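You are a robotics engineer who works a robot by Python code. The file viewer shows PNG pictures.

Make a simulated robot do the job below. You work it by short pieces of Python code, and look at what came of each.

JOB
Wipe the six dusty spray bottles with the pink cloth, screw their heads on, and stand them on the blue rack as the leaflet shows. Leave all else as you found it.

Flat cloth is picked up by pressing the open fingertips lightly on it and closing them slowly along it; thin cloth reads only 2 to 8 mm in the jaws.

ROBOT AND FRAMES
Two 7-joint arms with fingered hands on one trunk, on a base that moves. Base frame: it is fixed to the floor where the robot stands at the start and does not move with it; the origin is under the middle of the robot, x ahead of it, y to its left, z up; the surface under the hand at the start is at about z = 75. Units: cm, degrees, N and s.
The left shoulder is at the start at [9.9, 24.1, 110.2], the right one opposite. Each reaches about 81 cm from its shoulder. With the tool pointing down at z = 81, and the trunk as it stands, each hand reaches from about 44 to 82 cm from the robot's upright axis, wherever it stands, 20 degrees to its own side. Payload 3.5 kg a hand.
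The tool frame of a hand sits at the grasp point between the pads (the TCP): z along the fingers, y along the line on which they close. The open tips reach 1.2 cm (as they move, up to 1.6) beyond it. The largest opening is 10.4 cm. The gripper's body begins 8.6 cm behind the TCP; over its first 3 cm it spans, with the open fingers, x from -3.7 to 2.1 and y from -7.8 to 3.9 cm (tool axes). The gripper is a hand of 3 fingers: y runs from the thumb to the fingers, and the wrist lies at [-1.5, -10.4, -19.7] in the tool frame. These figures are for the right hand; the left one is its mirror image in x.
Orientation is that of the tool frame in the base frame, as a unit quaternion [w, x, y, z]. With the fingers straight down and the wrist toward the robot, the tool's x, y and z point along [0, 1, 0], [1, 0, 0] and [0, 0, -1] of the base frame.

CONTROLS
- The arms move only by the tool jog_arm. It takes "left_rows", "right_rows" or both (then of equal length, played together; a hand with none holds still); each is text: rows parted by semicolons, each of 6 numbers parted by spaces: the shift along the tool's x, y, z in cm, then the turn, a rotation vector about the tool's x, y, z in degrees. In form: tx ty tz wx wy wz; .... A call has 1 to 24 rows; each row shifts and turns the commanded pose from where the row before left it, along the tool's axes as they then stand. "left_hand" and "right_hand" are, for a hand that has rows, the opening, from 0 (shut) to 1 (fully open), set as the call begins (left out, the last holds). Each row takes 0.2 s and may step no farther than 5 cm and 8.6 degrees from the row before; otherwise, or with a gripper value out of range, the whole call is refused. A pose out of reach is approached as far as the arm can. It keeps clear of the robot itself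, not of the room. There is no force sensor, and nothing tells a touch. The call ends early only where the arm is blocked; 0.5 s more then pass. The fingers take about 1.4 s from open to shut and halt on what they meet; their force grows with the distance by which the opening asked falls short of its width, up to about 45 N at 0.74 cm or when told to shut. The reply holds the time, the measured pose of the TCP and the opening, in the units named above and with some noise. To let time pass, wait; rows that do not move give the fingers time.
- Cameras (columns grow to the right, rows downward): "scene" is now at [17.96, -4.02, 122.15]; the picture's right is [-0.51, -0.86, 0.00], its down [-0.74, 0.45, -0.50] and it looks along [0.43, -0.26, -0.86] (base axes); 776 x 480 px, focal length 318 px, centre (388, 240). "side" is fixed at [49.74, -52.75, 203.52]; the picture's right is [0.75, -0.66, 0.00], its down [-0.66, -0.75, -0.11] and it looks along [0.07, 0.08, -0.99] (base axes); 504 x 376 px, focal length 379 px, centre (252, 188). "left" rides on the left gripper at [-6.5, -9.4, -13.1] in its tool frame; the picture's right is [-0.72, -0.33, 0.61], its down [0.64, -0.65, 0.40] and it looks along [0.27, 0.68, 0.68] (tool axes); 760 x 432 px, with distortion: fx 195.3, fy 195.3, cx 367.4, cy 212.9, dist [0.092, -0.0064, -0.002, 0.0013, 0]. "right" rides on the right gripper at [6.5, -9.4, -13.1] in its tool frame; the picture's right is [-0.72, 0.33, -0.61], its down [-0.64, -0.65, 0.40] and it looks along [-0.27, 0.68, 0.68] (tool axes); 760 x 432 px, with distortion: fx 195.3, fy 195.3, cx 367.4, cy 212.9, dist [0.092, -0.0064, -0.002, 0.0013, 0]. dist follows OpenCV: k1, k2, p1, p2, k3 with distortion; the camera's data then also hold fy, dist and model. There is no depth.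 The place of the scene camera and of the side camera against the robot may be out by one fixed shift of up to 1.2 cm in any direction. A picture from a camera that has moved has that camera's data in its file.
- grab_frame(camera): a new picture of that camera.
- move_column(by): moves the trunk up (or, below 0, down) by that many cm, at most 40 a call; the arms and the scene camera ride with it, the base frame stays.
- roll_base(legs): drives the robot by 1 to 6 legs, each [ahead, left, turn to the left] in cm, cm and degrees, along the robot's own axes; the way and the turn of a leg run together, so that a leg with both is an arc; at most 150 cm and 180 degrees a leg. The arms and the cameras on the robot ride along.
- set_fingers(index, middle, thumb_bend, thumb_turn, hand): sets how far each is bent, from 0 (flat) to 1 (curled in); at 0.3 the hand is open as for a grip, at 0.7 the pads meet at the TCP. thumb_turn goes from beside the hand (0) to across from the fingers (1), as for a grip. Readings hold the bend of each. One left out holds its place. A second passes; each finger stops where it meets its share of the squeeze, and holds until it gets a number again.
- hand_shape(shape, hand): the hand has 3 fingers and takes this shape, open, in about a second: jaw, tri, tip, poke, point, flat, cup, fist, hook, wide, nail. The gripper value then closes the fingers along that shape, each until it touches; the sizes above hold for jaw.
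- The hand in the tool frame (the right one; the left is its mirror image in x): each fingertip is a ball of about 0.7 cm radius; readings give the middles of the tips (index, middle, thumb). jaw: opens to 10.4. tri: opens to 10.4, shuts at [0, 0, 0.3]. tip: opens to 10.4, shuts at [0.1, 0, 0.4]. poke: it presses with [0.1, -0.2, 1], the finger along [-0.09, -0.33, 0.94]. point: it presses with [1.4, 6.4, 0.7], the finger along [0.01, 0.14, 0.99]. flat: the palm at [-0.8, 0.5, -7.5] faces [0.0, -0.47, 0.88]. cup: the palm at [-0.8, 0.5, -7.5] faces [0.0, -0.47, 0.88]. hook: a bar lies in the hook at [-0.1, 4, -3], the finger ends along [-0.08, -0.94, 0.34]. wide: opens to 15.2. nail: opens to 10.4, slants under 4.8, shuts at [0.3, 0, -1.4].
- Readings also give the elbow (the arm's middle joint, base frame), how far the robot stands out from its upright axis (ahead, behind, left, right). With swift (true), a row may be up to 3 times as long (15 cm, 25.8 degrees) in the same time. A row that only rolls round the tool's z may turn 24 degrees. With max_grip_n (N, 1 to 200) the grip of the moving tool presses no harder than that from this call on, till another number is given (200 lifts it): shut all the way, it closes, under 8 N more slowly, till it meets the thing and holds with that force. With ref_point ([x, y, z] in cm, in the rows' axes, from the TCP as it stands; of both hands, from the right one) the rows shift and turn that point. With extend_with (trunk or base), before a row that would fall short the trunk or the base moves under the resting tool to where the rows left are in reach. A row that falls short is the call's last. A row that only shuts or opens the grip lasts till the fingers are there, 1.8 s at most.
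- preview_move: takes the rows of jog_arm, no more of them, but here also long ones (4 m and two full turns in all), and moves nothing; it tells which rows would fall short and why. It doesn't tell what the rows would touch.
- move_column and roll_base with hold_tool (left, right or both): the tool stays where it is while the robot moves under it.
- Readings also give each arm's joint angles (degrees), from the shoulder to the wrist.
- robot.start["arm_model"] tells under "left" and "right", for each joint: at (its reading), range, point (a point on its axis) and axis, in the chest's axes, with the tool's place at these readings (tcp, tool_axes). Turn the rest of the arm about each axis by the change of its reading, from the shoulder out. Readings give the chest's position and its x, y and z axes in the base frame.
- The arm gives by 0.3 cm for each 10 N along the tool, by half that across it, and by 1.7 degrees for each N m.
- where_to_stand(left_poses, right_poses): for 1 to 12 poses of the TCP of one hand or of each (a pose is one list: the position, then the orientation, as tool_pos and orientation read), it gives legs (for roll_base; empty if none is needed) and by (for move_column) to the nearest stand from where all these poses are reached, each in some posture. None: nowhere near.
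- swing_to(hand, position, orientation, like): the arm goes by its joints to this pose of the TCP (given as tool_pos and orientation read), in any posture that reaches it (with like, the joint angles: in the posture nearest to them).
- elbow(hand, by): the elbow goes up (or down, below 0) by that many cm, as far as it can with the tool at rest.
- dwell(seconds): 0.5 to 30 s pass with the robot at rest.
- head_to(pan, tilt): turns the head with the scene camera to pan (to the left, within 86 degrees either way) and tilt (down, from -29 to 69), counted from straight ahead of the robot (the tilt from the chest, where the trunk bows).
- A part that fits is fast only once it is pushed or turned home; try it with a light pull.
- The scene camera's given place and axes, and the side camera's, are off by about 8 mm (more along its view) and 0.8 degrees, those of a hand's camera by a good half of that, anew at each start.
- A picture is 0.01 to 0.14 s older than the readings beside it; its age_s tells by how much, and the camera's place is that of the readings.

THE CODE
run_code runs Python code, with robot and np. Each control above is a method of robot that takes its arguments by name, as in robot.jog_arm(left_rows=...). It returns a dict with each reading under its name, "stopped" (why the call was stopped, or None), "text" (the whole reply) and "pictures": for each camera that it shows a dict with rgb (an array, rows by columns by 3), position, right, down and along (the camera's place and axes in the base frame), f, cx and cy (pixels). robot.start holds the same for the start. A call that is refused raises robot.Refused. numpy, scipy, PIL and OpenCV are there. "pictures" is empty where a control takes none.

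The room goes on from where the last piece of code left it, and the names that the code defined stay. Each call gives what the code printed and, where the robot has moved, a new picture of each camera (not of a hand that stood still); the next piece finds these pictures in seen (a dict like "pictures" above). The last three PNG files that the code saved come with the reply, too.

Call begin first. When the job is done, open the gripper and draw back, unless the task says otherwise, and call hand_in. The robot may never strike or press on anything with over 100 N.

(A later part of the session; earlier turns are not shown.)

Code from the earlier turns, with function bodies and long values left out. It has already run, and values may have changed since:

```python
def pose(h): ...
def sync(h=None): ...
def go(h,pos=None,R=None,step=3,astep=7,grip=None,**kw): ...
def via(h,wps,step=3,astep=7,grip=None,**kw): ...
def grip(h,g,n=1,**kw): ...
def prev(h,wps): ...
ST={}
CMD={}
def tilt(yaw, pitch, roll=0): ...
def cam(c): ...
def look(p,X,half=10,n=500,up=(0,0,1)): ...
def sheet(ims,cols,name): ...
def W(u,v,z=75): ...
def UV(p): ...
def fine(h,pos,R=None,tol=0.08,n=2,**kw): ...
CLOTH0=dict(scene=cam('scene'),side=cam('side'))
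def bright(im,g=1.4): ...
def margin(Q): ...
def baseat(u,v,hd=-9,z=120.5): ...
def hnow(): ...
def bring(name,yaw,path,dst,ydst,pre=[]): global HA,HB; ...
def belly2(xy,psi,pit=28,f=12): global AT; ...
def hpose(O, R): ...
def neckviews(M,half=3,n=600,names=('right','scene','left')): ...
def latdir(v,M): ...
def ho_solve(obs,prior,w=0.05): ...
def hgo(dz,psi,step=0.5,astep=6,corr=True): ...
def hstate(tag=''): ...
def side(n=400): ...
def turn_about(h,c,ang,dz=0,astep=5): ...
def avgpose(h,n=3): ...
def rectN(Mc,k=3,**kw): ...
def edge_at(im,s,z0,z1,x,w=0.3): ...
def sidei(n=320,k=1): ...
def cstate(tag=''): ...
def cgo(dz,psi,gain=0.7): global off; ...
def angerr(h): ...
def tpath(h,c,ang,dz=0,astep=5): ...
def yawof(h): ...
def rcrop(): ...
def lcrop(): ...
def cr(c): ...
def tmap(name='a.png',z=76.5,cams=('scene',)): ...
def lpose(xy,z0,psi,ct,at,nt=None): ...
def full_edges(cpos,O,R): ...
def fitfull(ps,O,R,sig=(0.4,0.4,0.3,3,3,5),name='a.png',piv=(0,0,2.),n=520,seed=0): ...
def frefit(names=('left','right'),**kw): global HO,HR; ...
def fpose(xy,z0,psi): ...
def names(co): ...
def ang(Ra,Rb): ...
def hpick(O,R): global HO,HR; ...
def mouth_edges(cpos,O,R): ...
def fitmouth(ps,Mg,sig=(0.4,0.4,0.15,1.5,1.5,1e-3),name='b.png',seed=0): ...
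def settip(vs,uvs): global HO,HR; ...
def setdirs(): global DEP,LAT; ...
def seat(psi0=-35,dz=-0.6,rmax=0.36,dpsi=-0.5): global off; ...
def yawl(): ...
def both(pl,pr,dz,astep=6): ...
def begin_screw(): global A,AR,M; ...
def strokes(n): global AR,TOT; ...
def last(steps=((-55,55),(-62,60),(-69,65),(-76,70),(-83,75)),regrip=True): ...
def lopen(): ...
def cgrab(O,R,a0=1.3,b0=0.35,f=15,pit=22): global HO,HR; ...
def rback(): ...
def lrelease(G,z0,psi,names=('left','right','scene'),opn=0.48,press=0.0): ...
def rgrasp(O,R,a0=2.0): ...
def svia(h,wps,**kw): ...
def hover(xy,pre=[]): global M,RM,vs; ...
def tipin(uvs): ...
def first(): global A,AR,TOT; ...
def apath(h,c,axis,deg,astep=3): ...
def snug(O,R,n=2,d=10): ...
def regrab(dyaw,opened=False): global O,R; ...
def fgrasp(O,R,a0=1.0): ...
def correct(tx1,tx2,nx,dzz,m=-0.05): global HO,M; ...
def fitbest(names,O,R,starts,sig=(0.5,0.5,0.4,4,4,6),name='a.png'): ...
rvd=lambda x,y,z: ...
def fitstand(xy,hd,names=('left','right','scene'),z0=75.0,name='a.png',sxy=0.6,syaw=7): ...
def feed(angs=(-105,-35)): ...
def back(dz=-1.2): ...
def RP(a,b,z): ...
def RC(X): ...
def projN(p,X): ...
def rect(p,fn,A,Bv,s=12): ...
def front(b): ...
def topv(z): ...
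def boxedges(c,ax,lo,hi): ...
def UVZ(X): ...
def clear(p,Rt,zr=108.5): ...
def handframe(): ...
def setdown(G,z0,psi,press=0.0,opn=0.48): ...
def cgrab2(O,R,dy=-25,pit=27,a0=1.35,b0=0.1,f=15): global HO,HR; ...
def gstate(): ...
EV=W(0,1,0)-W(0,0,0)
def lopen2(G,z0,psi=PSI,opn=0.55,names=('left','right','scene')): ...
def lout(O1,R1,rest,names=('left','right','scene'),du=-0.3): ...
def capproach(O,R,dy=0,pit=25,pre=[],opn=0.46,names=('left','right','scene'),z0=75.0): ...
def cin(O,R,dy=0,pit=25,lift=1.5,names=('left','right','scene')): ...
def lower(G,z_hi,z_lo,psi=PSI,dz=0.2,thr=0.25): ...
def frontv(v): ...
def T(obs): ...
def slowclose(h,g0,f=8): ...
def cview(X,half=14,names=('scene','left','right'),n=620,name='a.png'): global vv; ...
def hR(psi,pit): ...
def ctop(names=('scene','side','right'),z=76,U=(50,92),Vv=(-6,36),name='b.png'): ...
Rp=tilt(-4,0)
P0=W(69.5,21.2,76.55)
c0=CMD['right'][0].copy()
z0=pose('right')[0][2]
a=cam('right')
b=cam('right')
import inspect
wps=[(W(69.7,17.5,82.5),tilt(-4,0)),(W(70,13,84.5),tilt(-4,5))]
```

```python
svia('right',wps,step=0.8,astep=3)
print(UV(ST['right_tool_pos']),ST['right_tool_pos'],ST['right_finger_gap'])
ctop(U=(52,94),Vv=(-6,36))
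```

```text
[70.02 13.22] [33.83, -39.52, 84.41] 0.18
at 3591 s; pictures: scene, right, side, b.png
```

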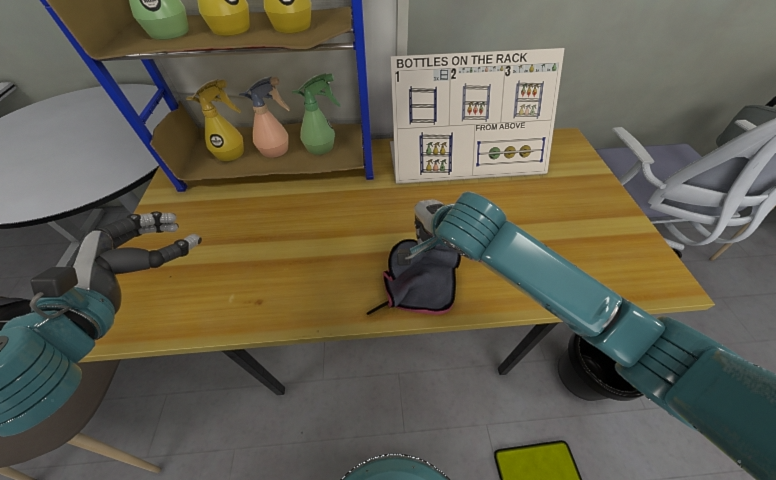

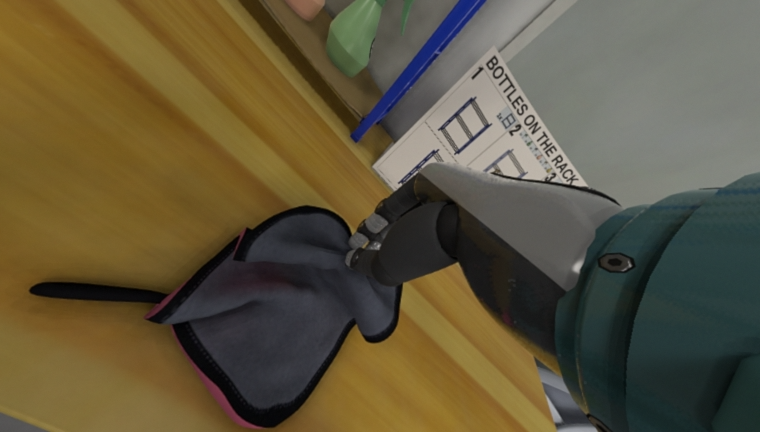

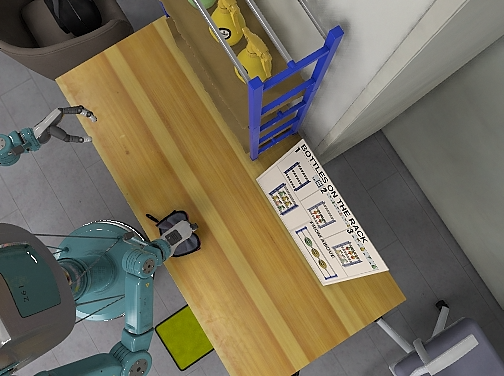

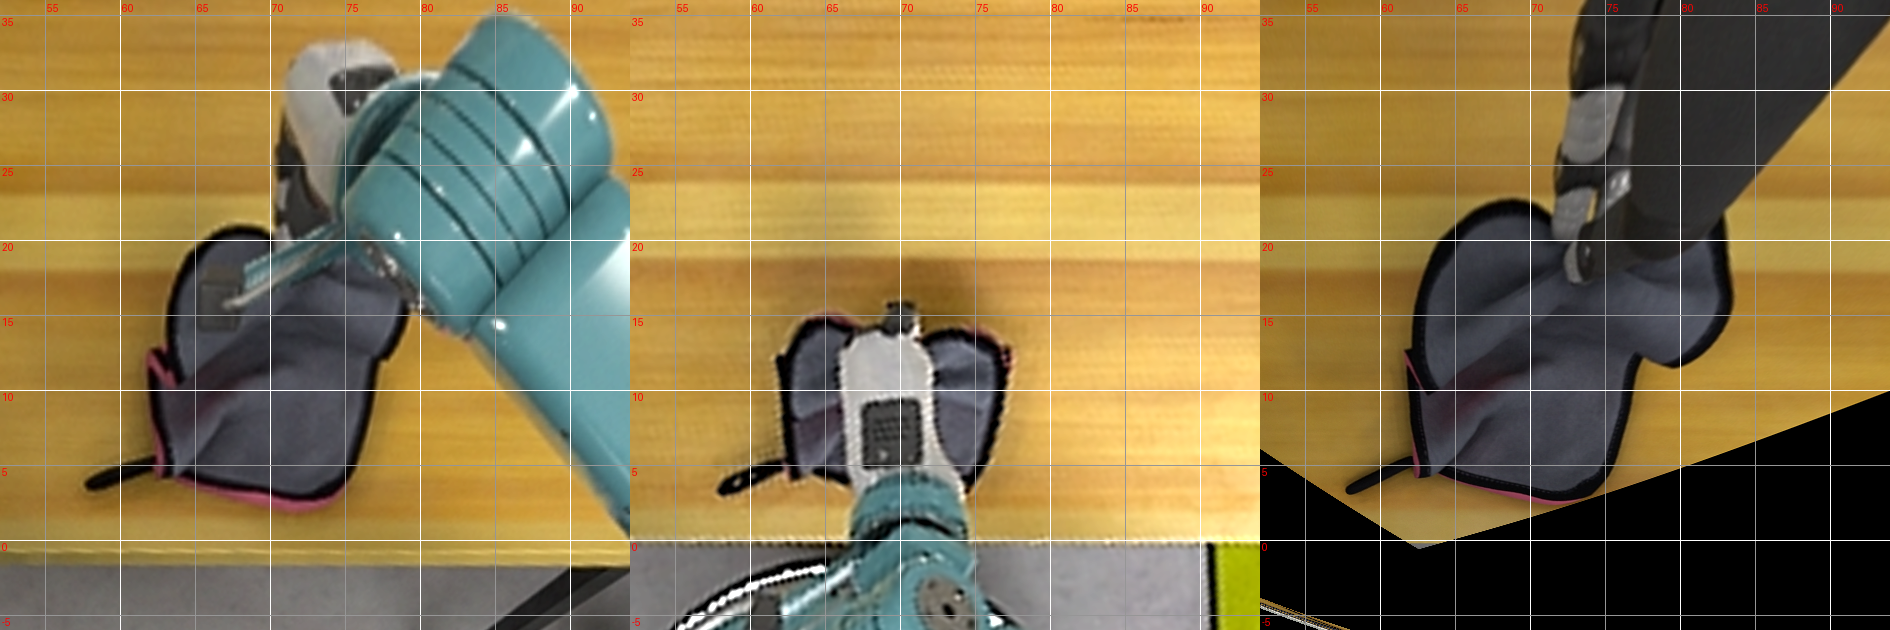

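```python
svia('right',[(W(70,9,83.5),tilt(-4,5)),(W(69.8,5.5,81.2),tilt(-4,5))],step=0.7,astep=3)
print(UV(ST['right_tool_pos']),ST['right_tool_pos'],ST['right_finger_gap'])
ctop(U=(52,94),Vv=(-6,36))
```

```text
[69.84  5.66] [26.39, -38.18, 81.27] 0.17
at 3597 s; pictures: scene, right, side, b.png
```

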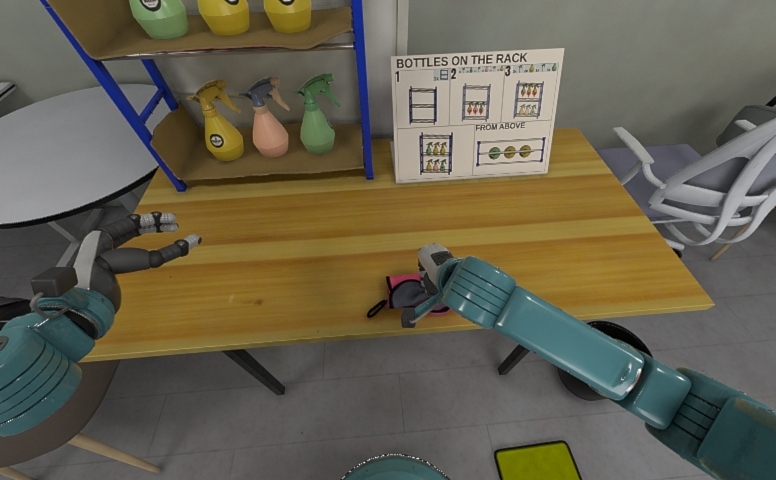

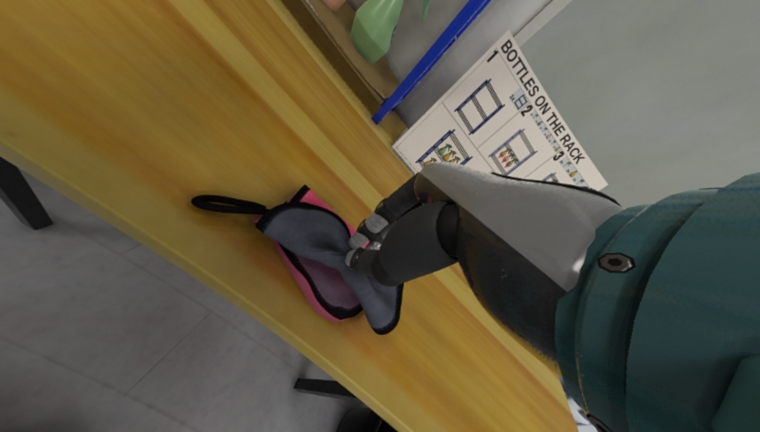

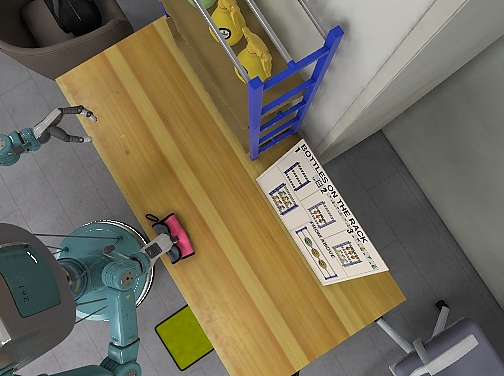

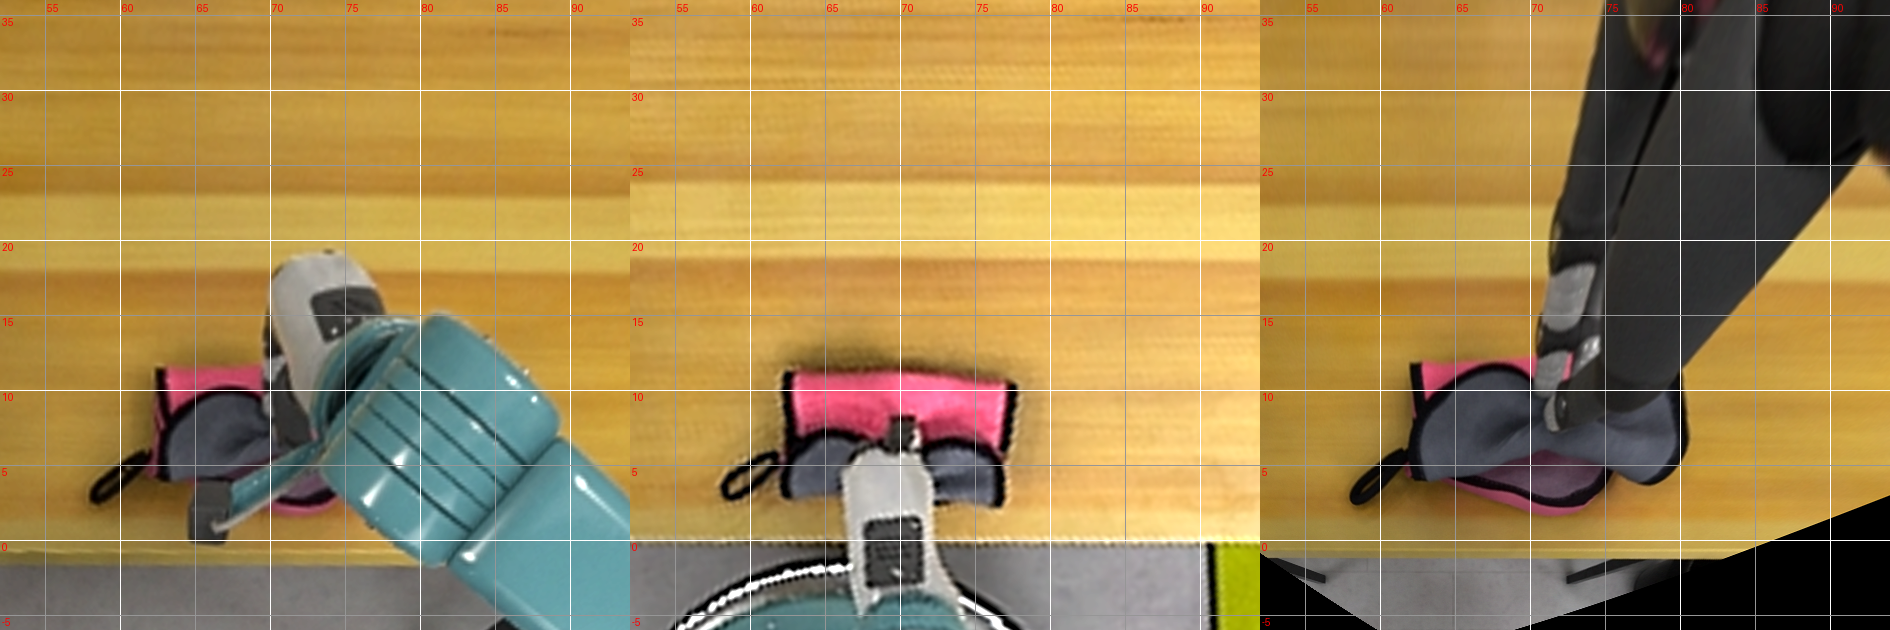

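```python
wps=[(W(69.8,4.5,80.5),tilt(-4,25)),(W(69.8,3.0,79.6),tilt(-4,48))]
print(prev('right',wps))
svia('right',wps,step=0.7,astep=4)
print(UV(ST['right_tool_pos']),ST['right_tool_pos'],ST['right_finger_gap'],ST['right_elbow'])
ctop(U=(52,94),Vv=(-6,36))
```

```text
every row is in reach
right fingertips at the last pose, as now bent (base frame): [[24.7, -37.4, 79.8], [24.4, -39.0, 79.7], [23.4, -37.8, 78.8]]
[69.91  3.07] [23.82, -37.84, 79.5] 0.01 [-15.11, -58.87, 92.52]
at 3602 s; pictures: scene, right, side, b.png
```

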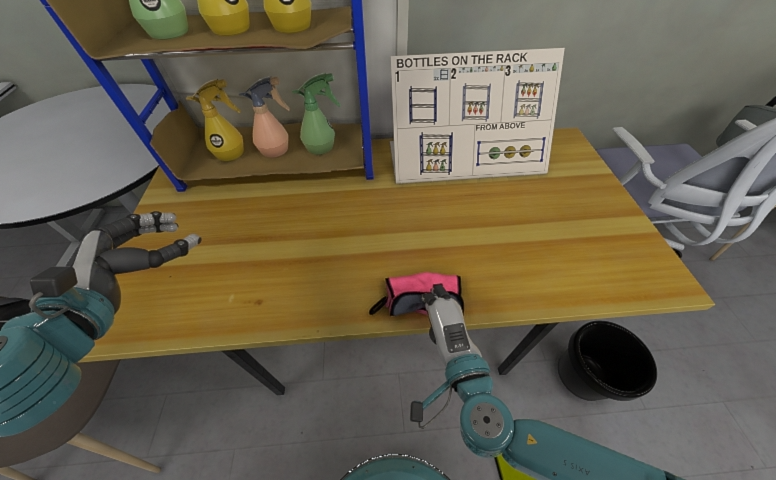

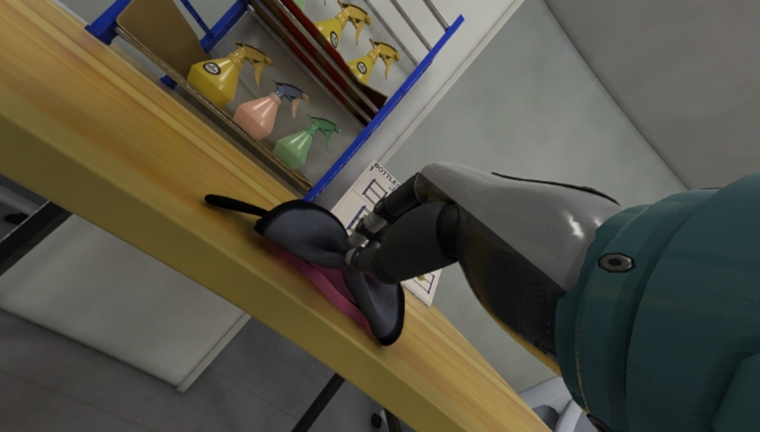

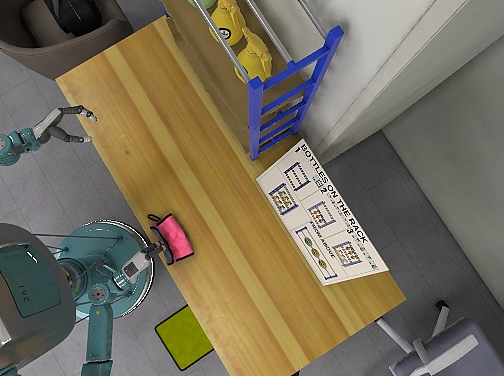

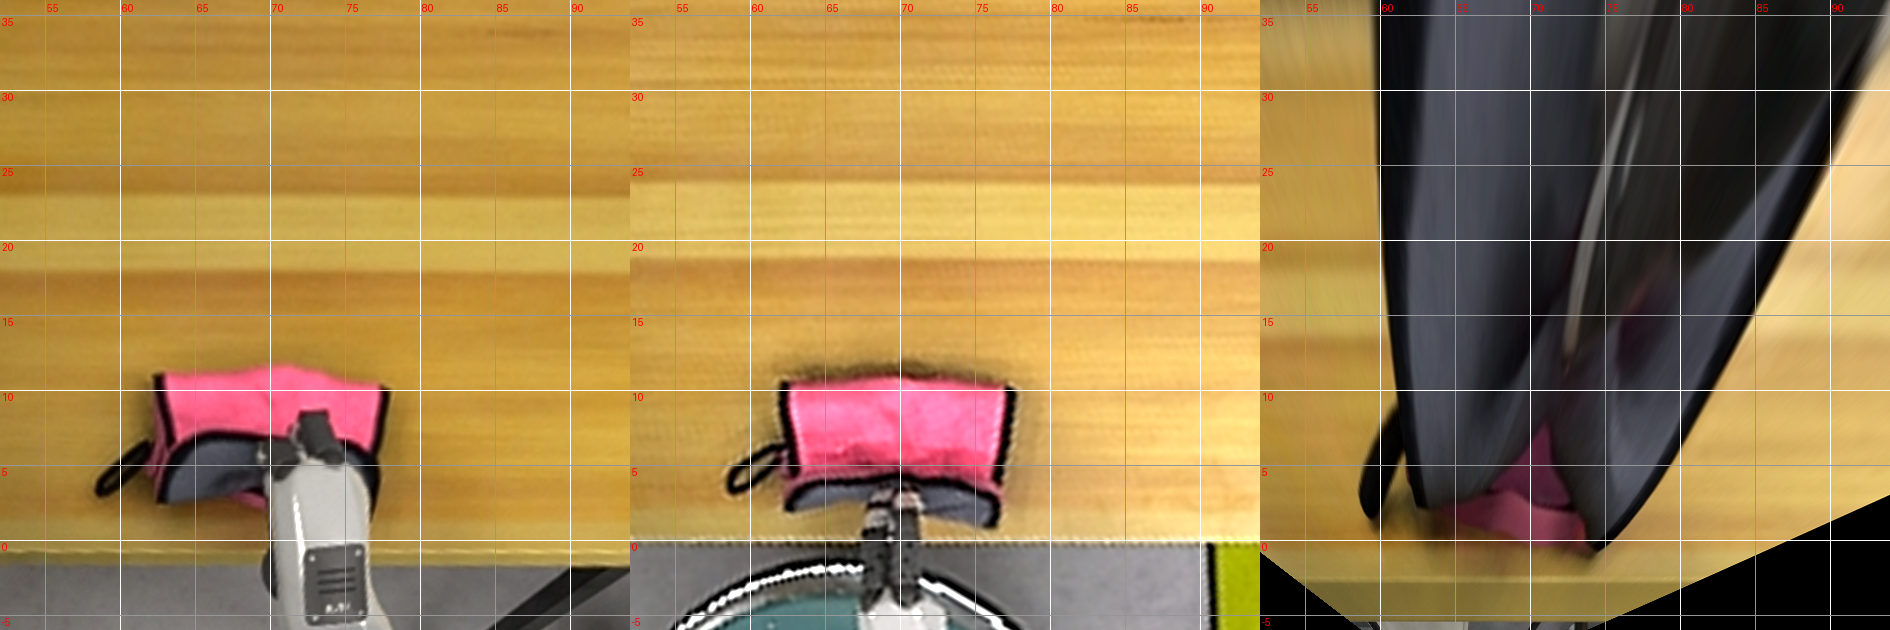

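```python
wps=[(W(69.9,1.3,79.3),tilt(-4,60))]
print(prev('right',wps+[(W(69.9,-4,80.5),tilt(-4,60))]))
svia('right',wps,step=0.5,astep=3)
print(UV(ST['right_tool_pos']),ST['right_tool_pos'],ST['right_finger_gap'],ST['right_elbow'])
ctop(U=(52,94),Vv=(-6,36))
```

```text
every row is in reach
right fingertips at the last pose, as now bent (base frame): [[17.6, -36.2, 80.8], [17.5, -38.0, 80.7], [16.7, -36.9, 79.7]]
[69.98  1.53] [22.29, -37.67, 79.18] 0.01 [-15.61, -57.54, 91.87]
at 3606 s; pictures: scene, right, side, b.png
```

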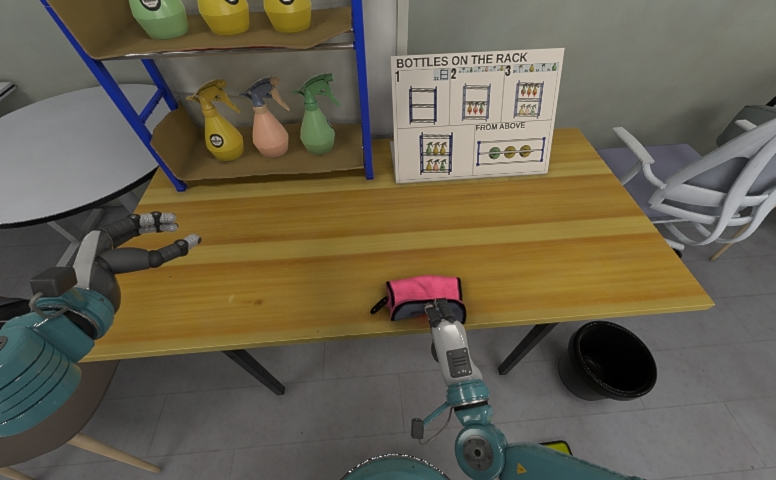

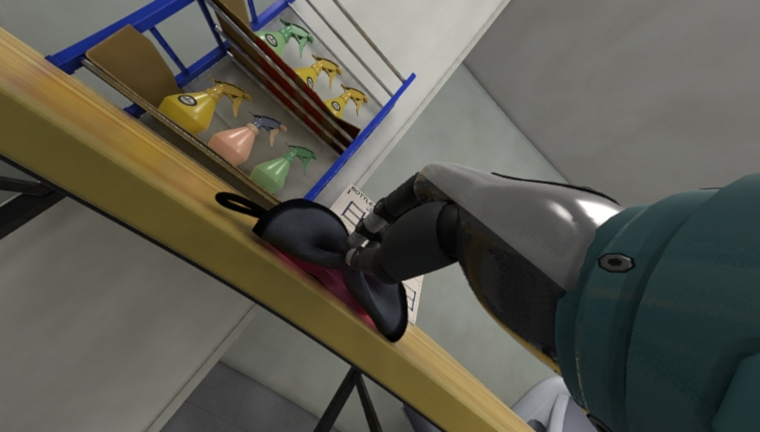

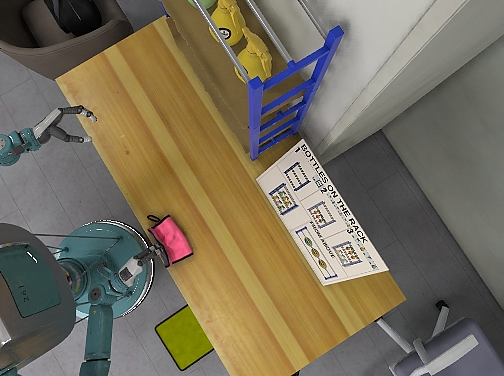

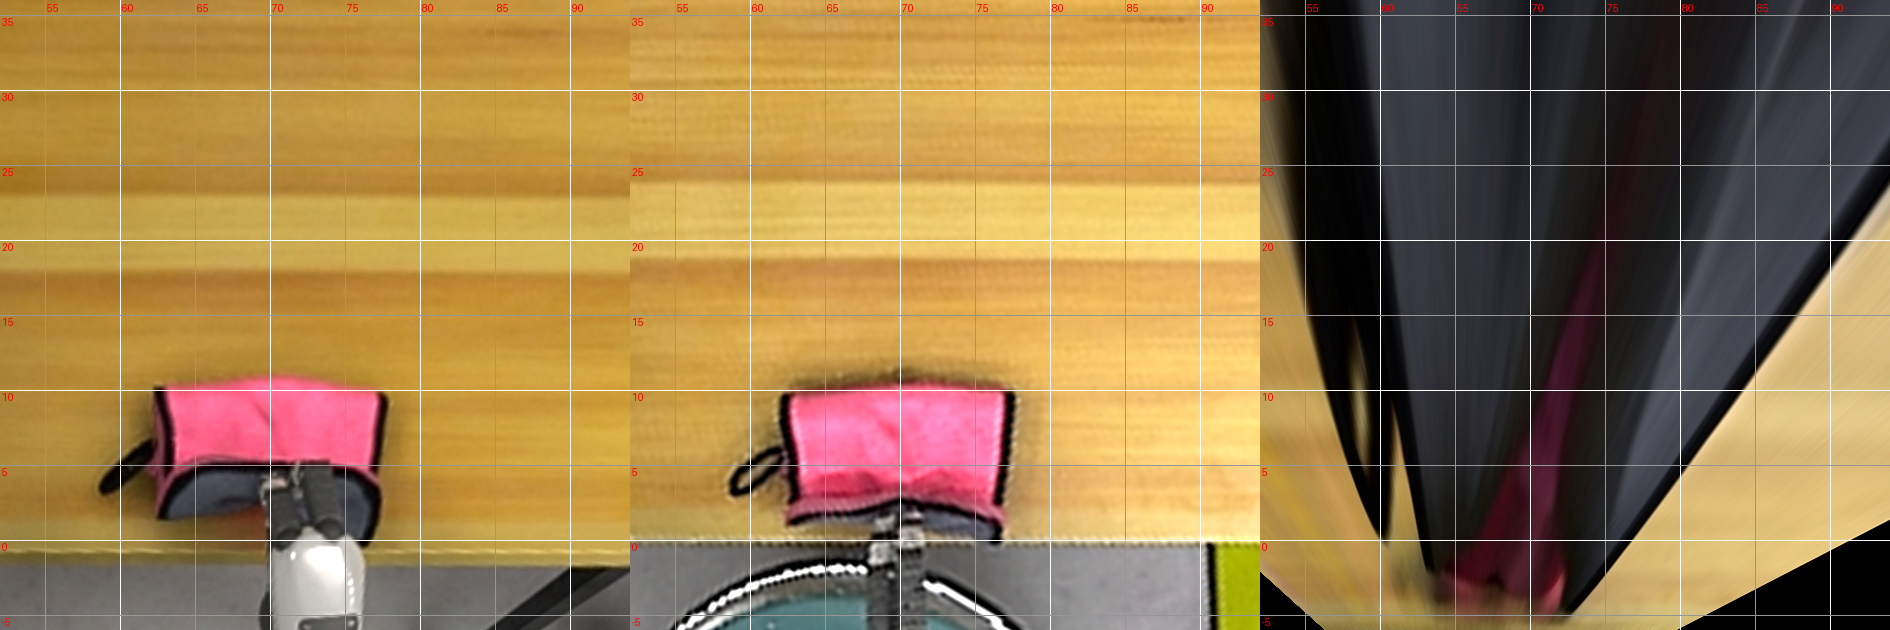

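```python
grip('right',0.22,n=4)
svia('right',[(W(69.9,-4.5,80.5),tilt(-4,60))],step=0.8,astep=3)
print(UV(ST['right_tool_pos']),ST['right_tool_pos'],ST['right_finger_gap'],ST['right_elbow'])
ctop(U=(52,94),Vv=(-10,32))
```

```text
[70.07 -4.34] [16.47, -36.85, 80.37] 2.29 [-19.11, -58.45, 93.03]
at 3612 s; pictures: scene, right, side, b.png
```

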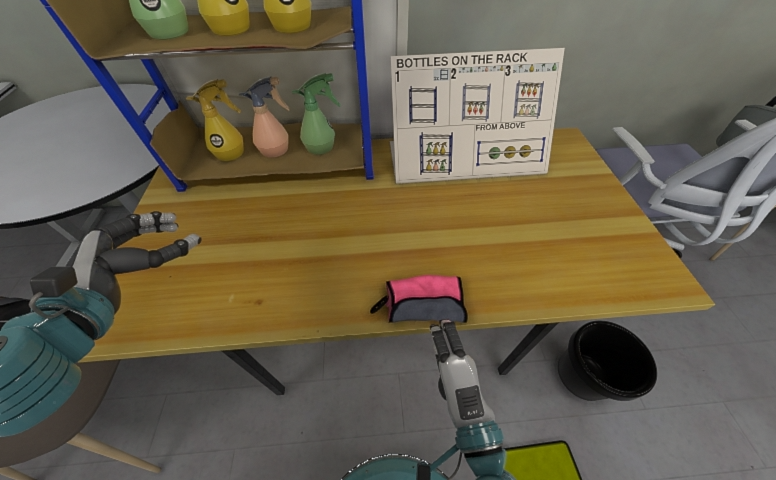

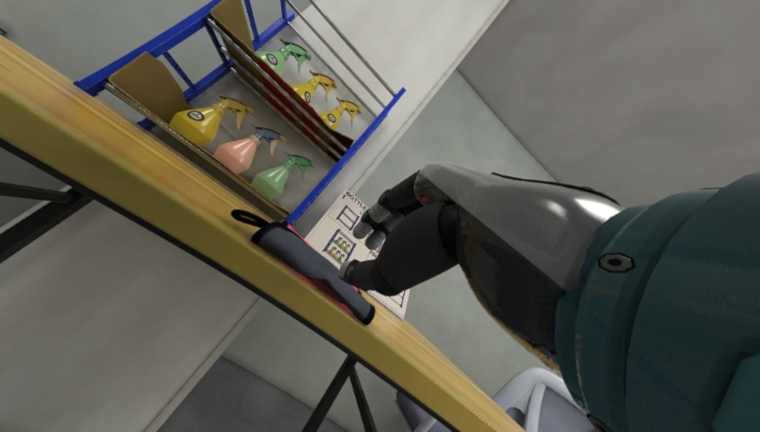

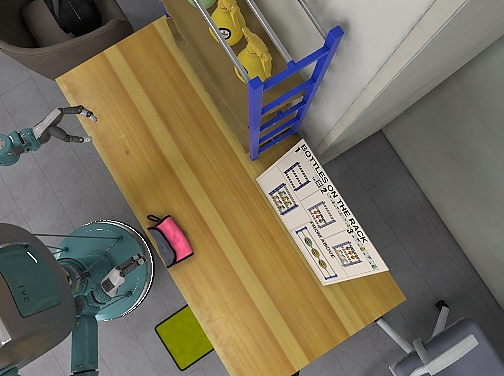

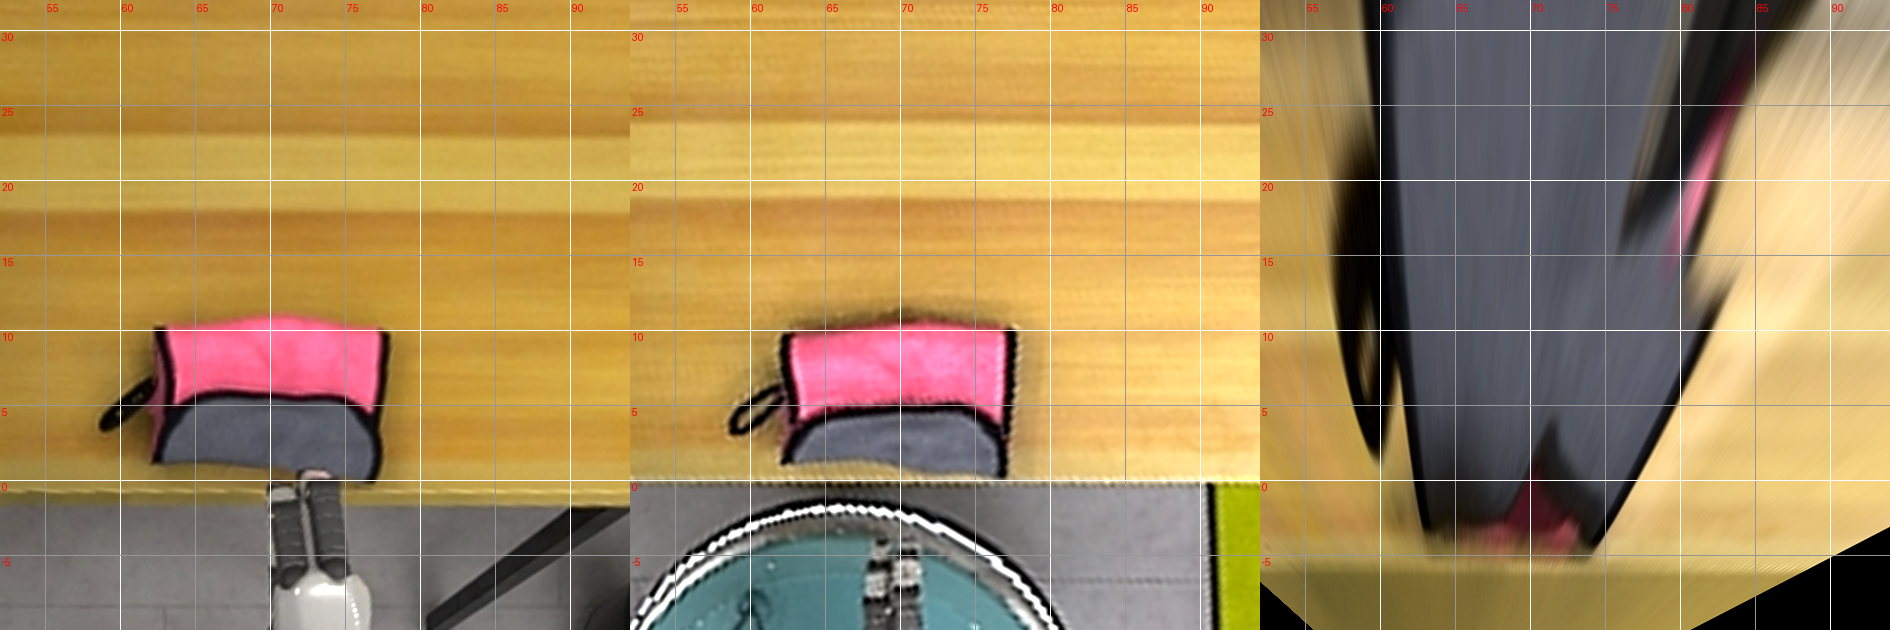

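```python
svia('right',[(W(72,-6,86),tilt(-4,50)),(W(82,-2,92),tilt(-4,30))],step=2,astep=5)
print(type(CLOTH0), list(CLOTH0.keys()) if isinstance(CLOTH0,dict) else len(CLOTH0))
try:
    c0=[CLOTH0[k] for k in CLOTH0] if isinstance(CLOTH0,dict) else list(CLOTH0)
    ims=[rect(c,topv(76),(52,90),(-8,24),15) for c in c0[:2]]+[rect(cam(c),topv(76),(52,90),(-8,24),15) for c in ('scene','side')]
    sheet(ims,2,'b.png')
except Exception as e: print(e)
```

```text
right hand would fall short: row 2 (row 2: joint 4 at its end (1 is at the shoulder); short by 4.9 cm and 8.0 degrees; the last pose is in reach with the trunk moved by 5.0 cm; with extend_with the robot looks for a place from which the rows are in reach)
right fingertips at the last pose, as now bent (base frame): [[19.0, -48.7, 92.6], [18.9, -50.4, 92.6], [15.5, -49.1, 90.7]]
Traceback (most recent call last):
  File "code378", line 1, in <module>
    svia('right',[(W(72,-6,86),tilt(-4,50)),(W(82,-2,92),tilt(-4,30))],step=2,astep=5)
    ~~~~^^^^^^^^^^^^^^^^^^^^^^^^^^^^^^^^^^^^^^^^^^^^^^^^^^^^^^^^^^^^^^^^^^^^^^^^^^^^^^
  File "code241", line 3, in svia
    if 'every row is in reach' not in t: print(t); raise Halt('preview')
                                                   ^^^^^^^^^^^^^^^^^^^^^
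Halt: preview
at 3612 s; pictures: scene, side
```

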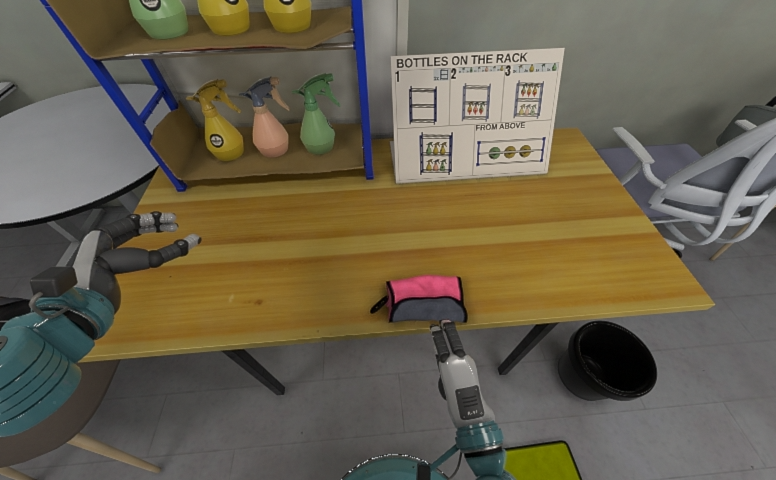

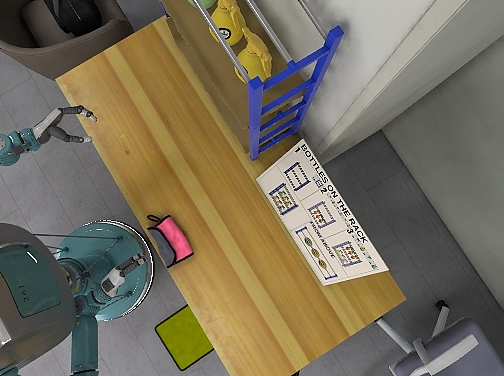

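```python
print(type(CLOTH0), list(CLOTH0.keys()) if isinstance(CLOTH0,dict) else len(CLOTH0))
try:
    c0=[CLOTH0[k] for k in CLOTH0] if isinstance(CLOTH0,dict) else list(CLOTH0)
    ims=[rect(c,topv(76),(52,90),(-8,24),15) for c in c0[:2]]+[rect(cam(c),topv(76),(52,90),(-8,24),15) for c in ('scene','side')]
    sheet(ims,2,'b.png')
except Exception as e: print(e)
from PIL import Image
im=Image.fromarray(robot.grab_frame(camera='right')['pictures']['right']['rgb']).crop((210,170,410,350)).resize((1000,900),Image.LANCZOS); im.save('a.png')
```

```text
<class 'dict'> ['scene', 'side']
at 3612 s; pictures: b.png, a.png
```

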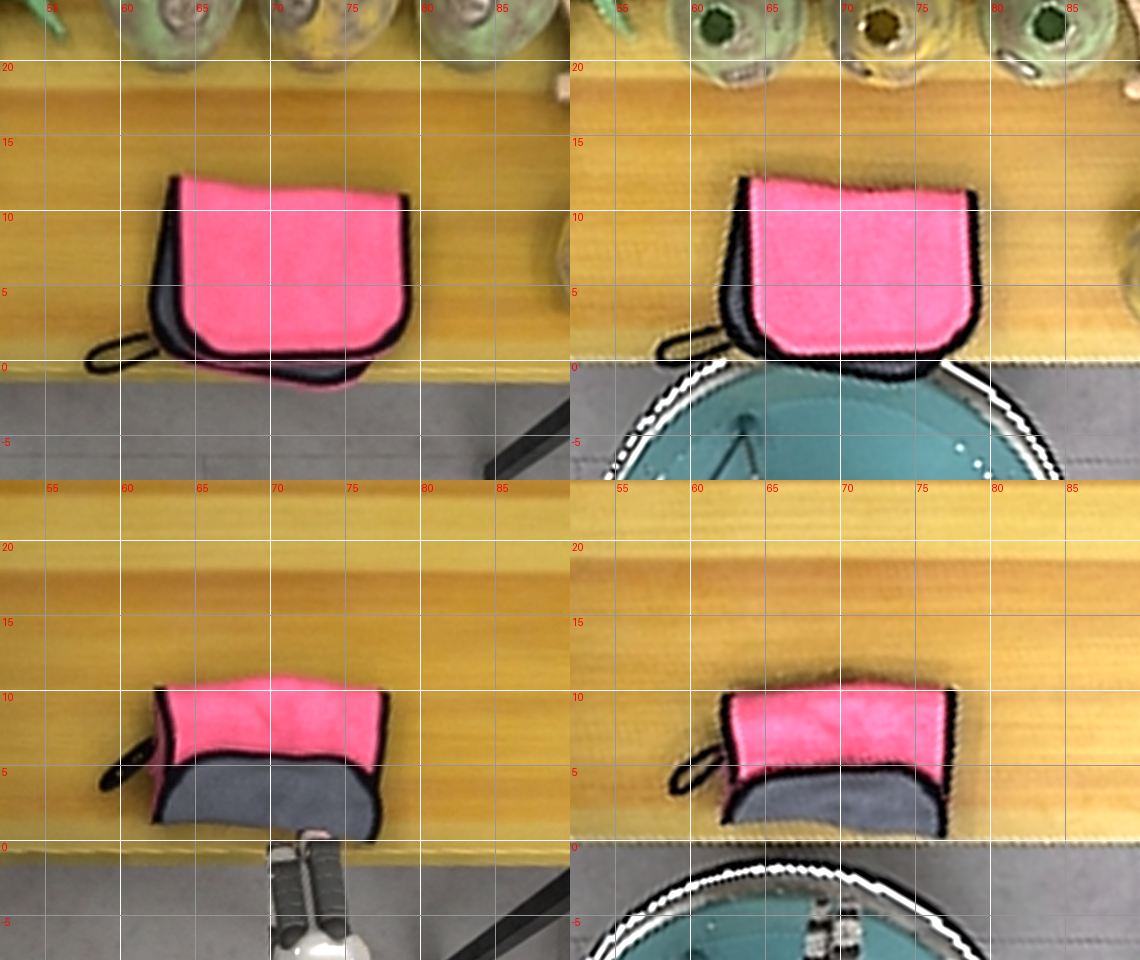

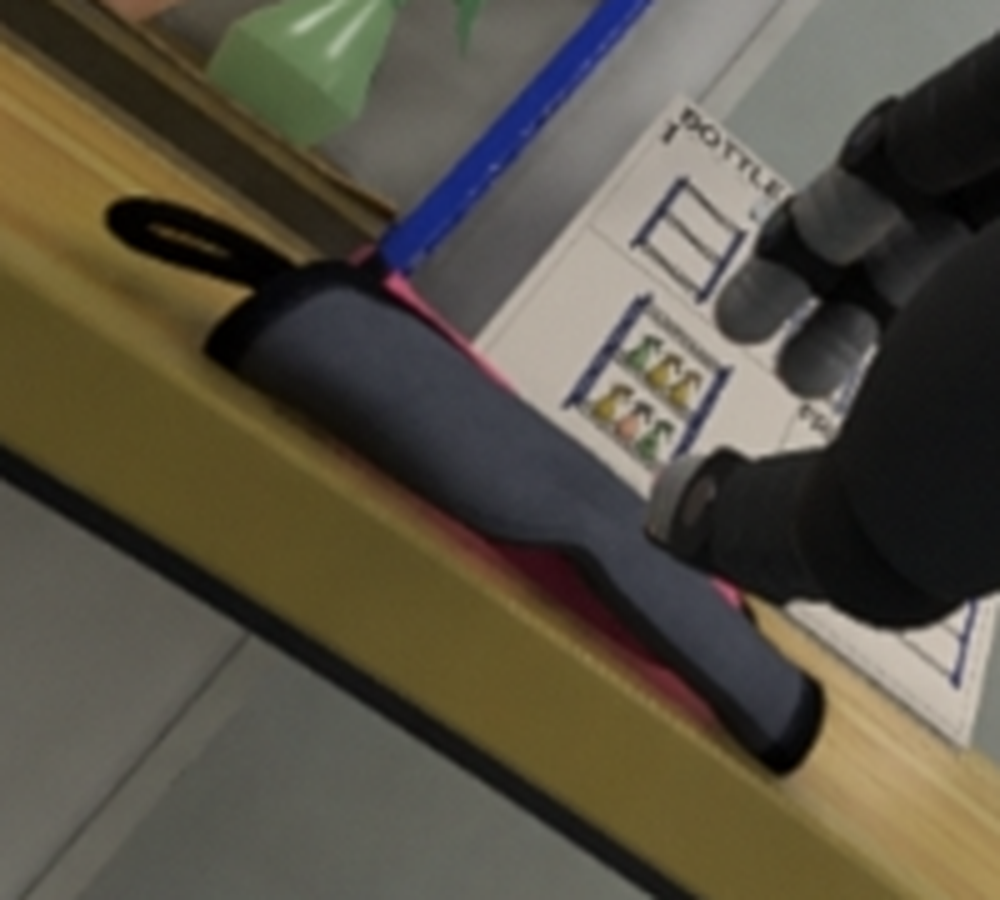

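```python
cands=[[(W(71,-4.5,85),tilt(-4,60)),(W(76,2,90),tilt(-4,60)),(W(84,10,96),tilt(0,60))],
       [(W(70,-3,85),tilt(-4,60)),(W(74,8,92),tilt(-4,55)),(W(84,14,96),tilt(0,55))]]
for w in cands:
    t=prev('right',w); print(t)
    if 'every row is in reach' in str(t):
        svia('right',w,step=2,astep=5); break
print(UV(ST['right_tool_pos']),ST['right_tool_pos'])
```

```text
every row is in reach
right fingertips at the last pose, as now bent (base frame): [[29.9, -52.4, 97.4], [29.9, -54.1, 97.4], [27.9, -53.0, 94.1]]
[84.2  10.06] [28.51, -53.04, 95.92]
at 3616 s; pictures: scene, right, side
```

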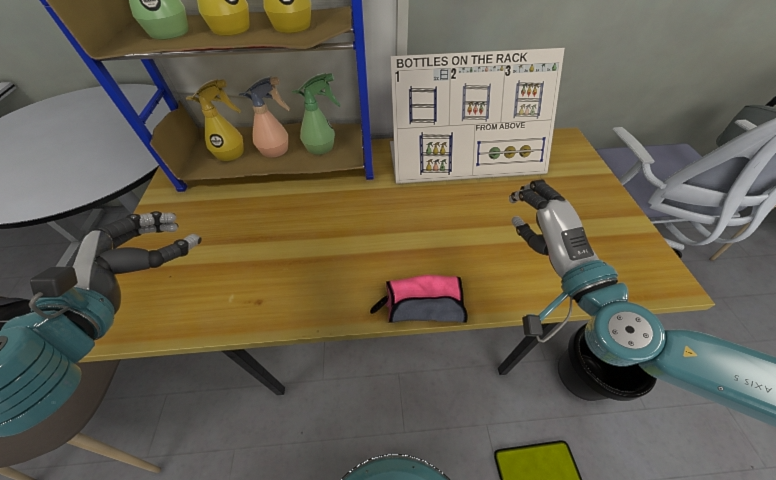

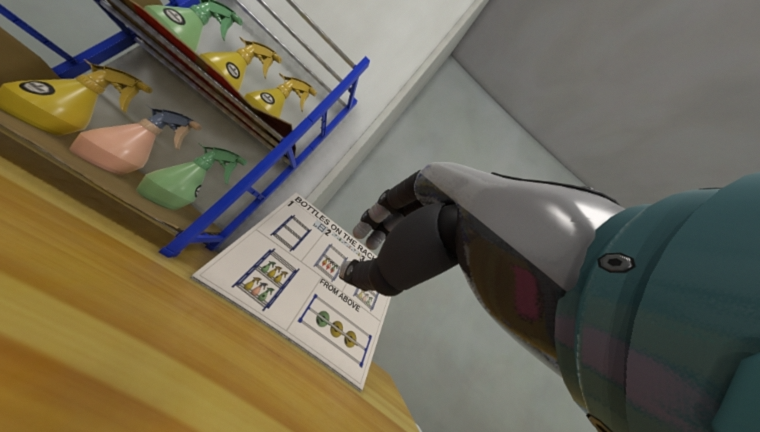

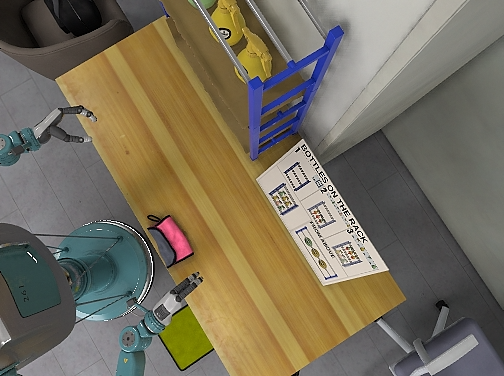

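```python
grip('right',1.0,n=2); grip('left',1.0,n=2)
robot.head_to(pan=8,tilt=28)
robot.dwell(seconds=4)
p=robot.grab_frame(camera='scene')['pictures']['scene']
im=Image.fromarray(p['rgb'])
im.crop((170,40,680,400)).resize((1785,1260),Image.LANCZOS).save('a.png')
```

```text
at 3632 s; pictures: scene, right, left, side, a.png
```

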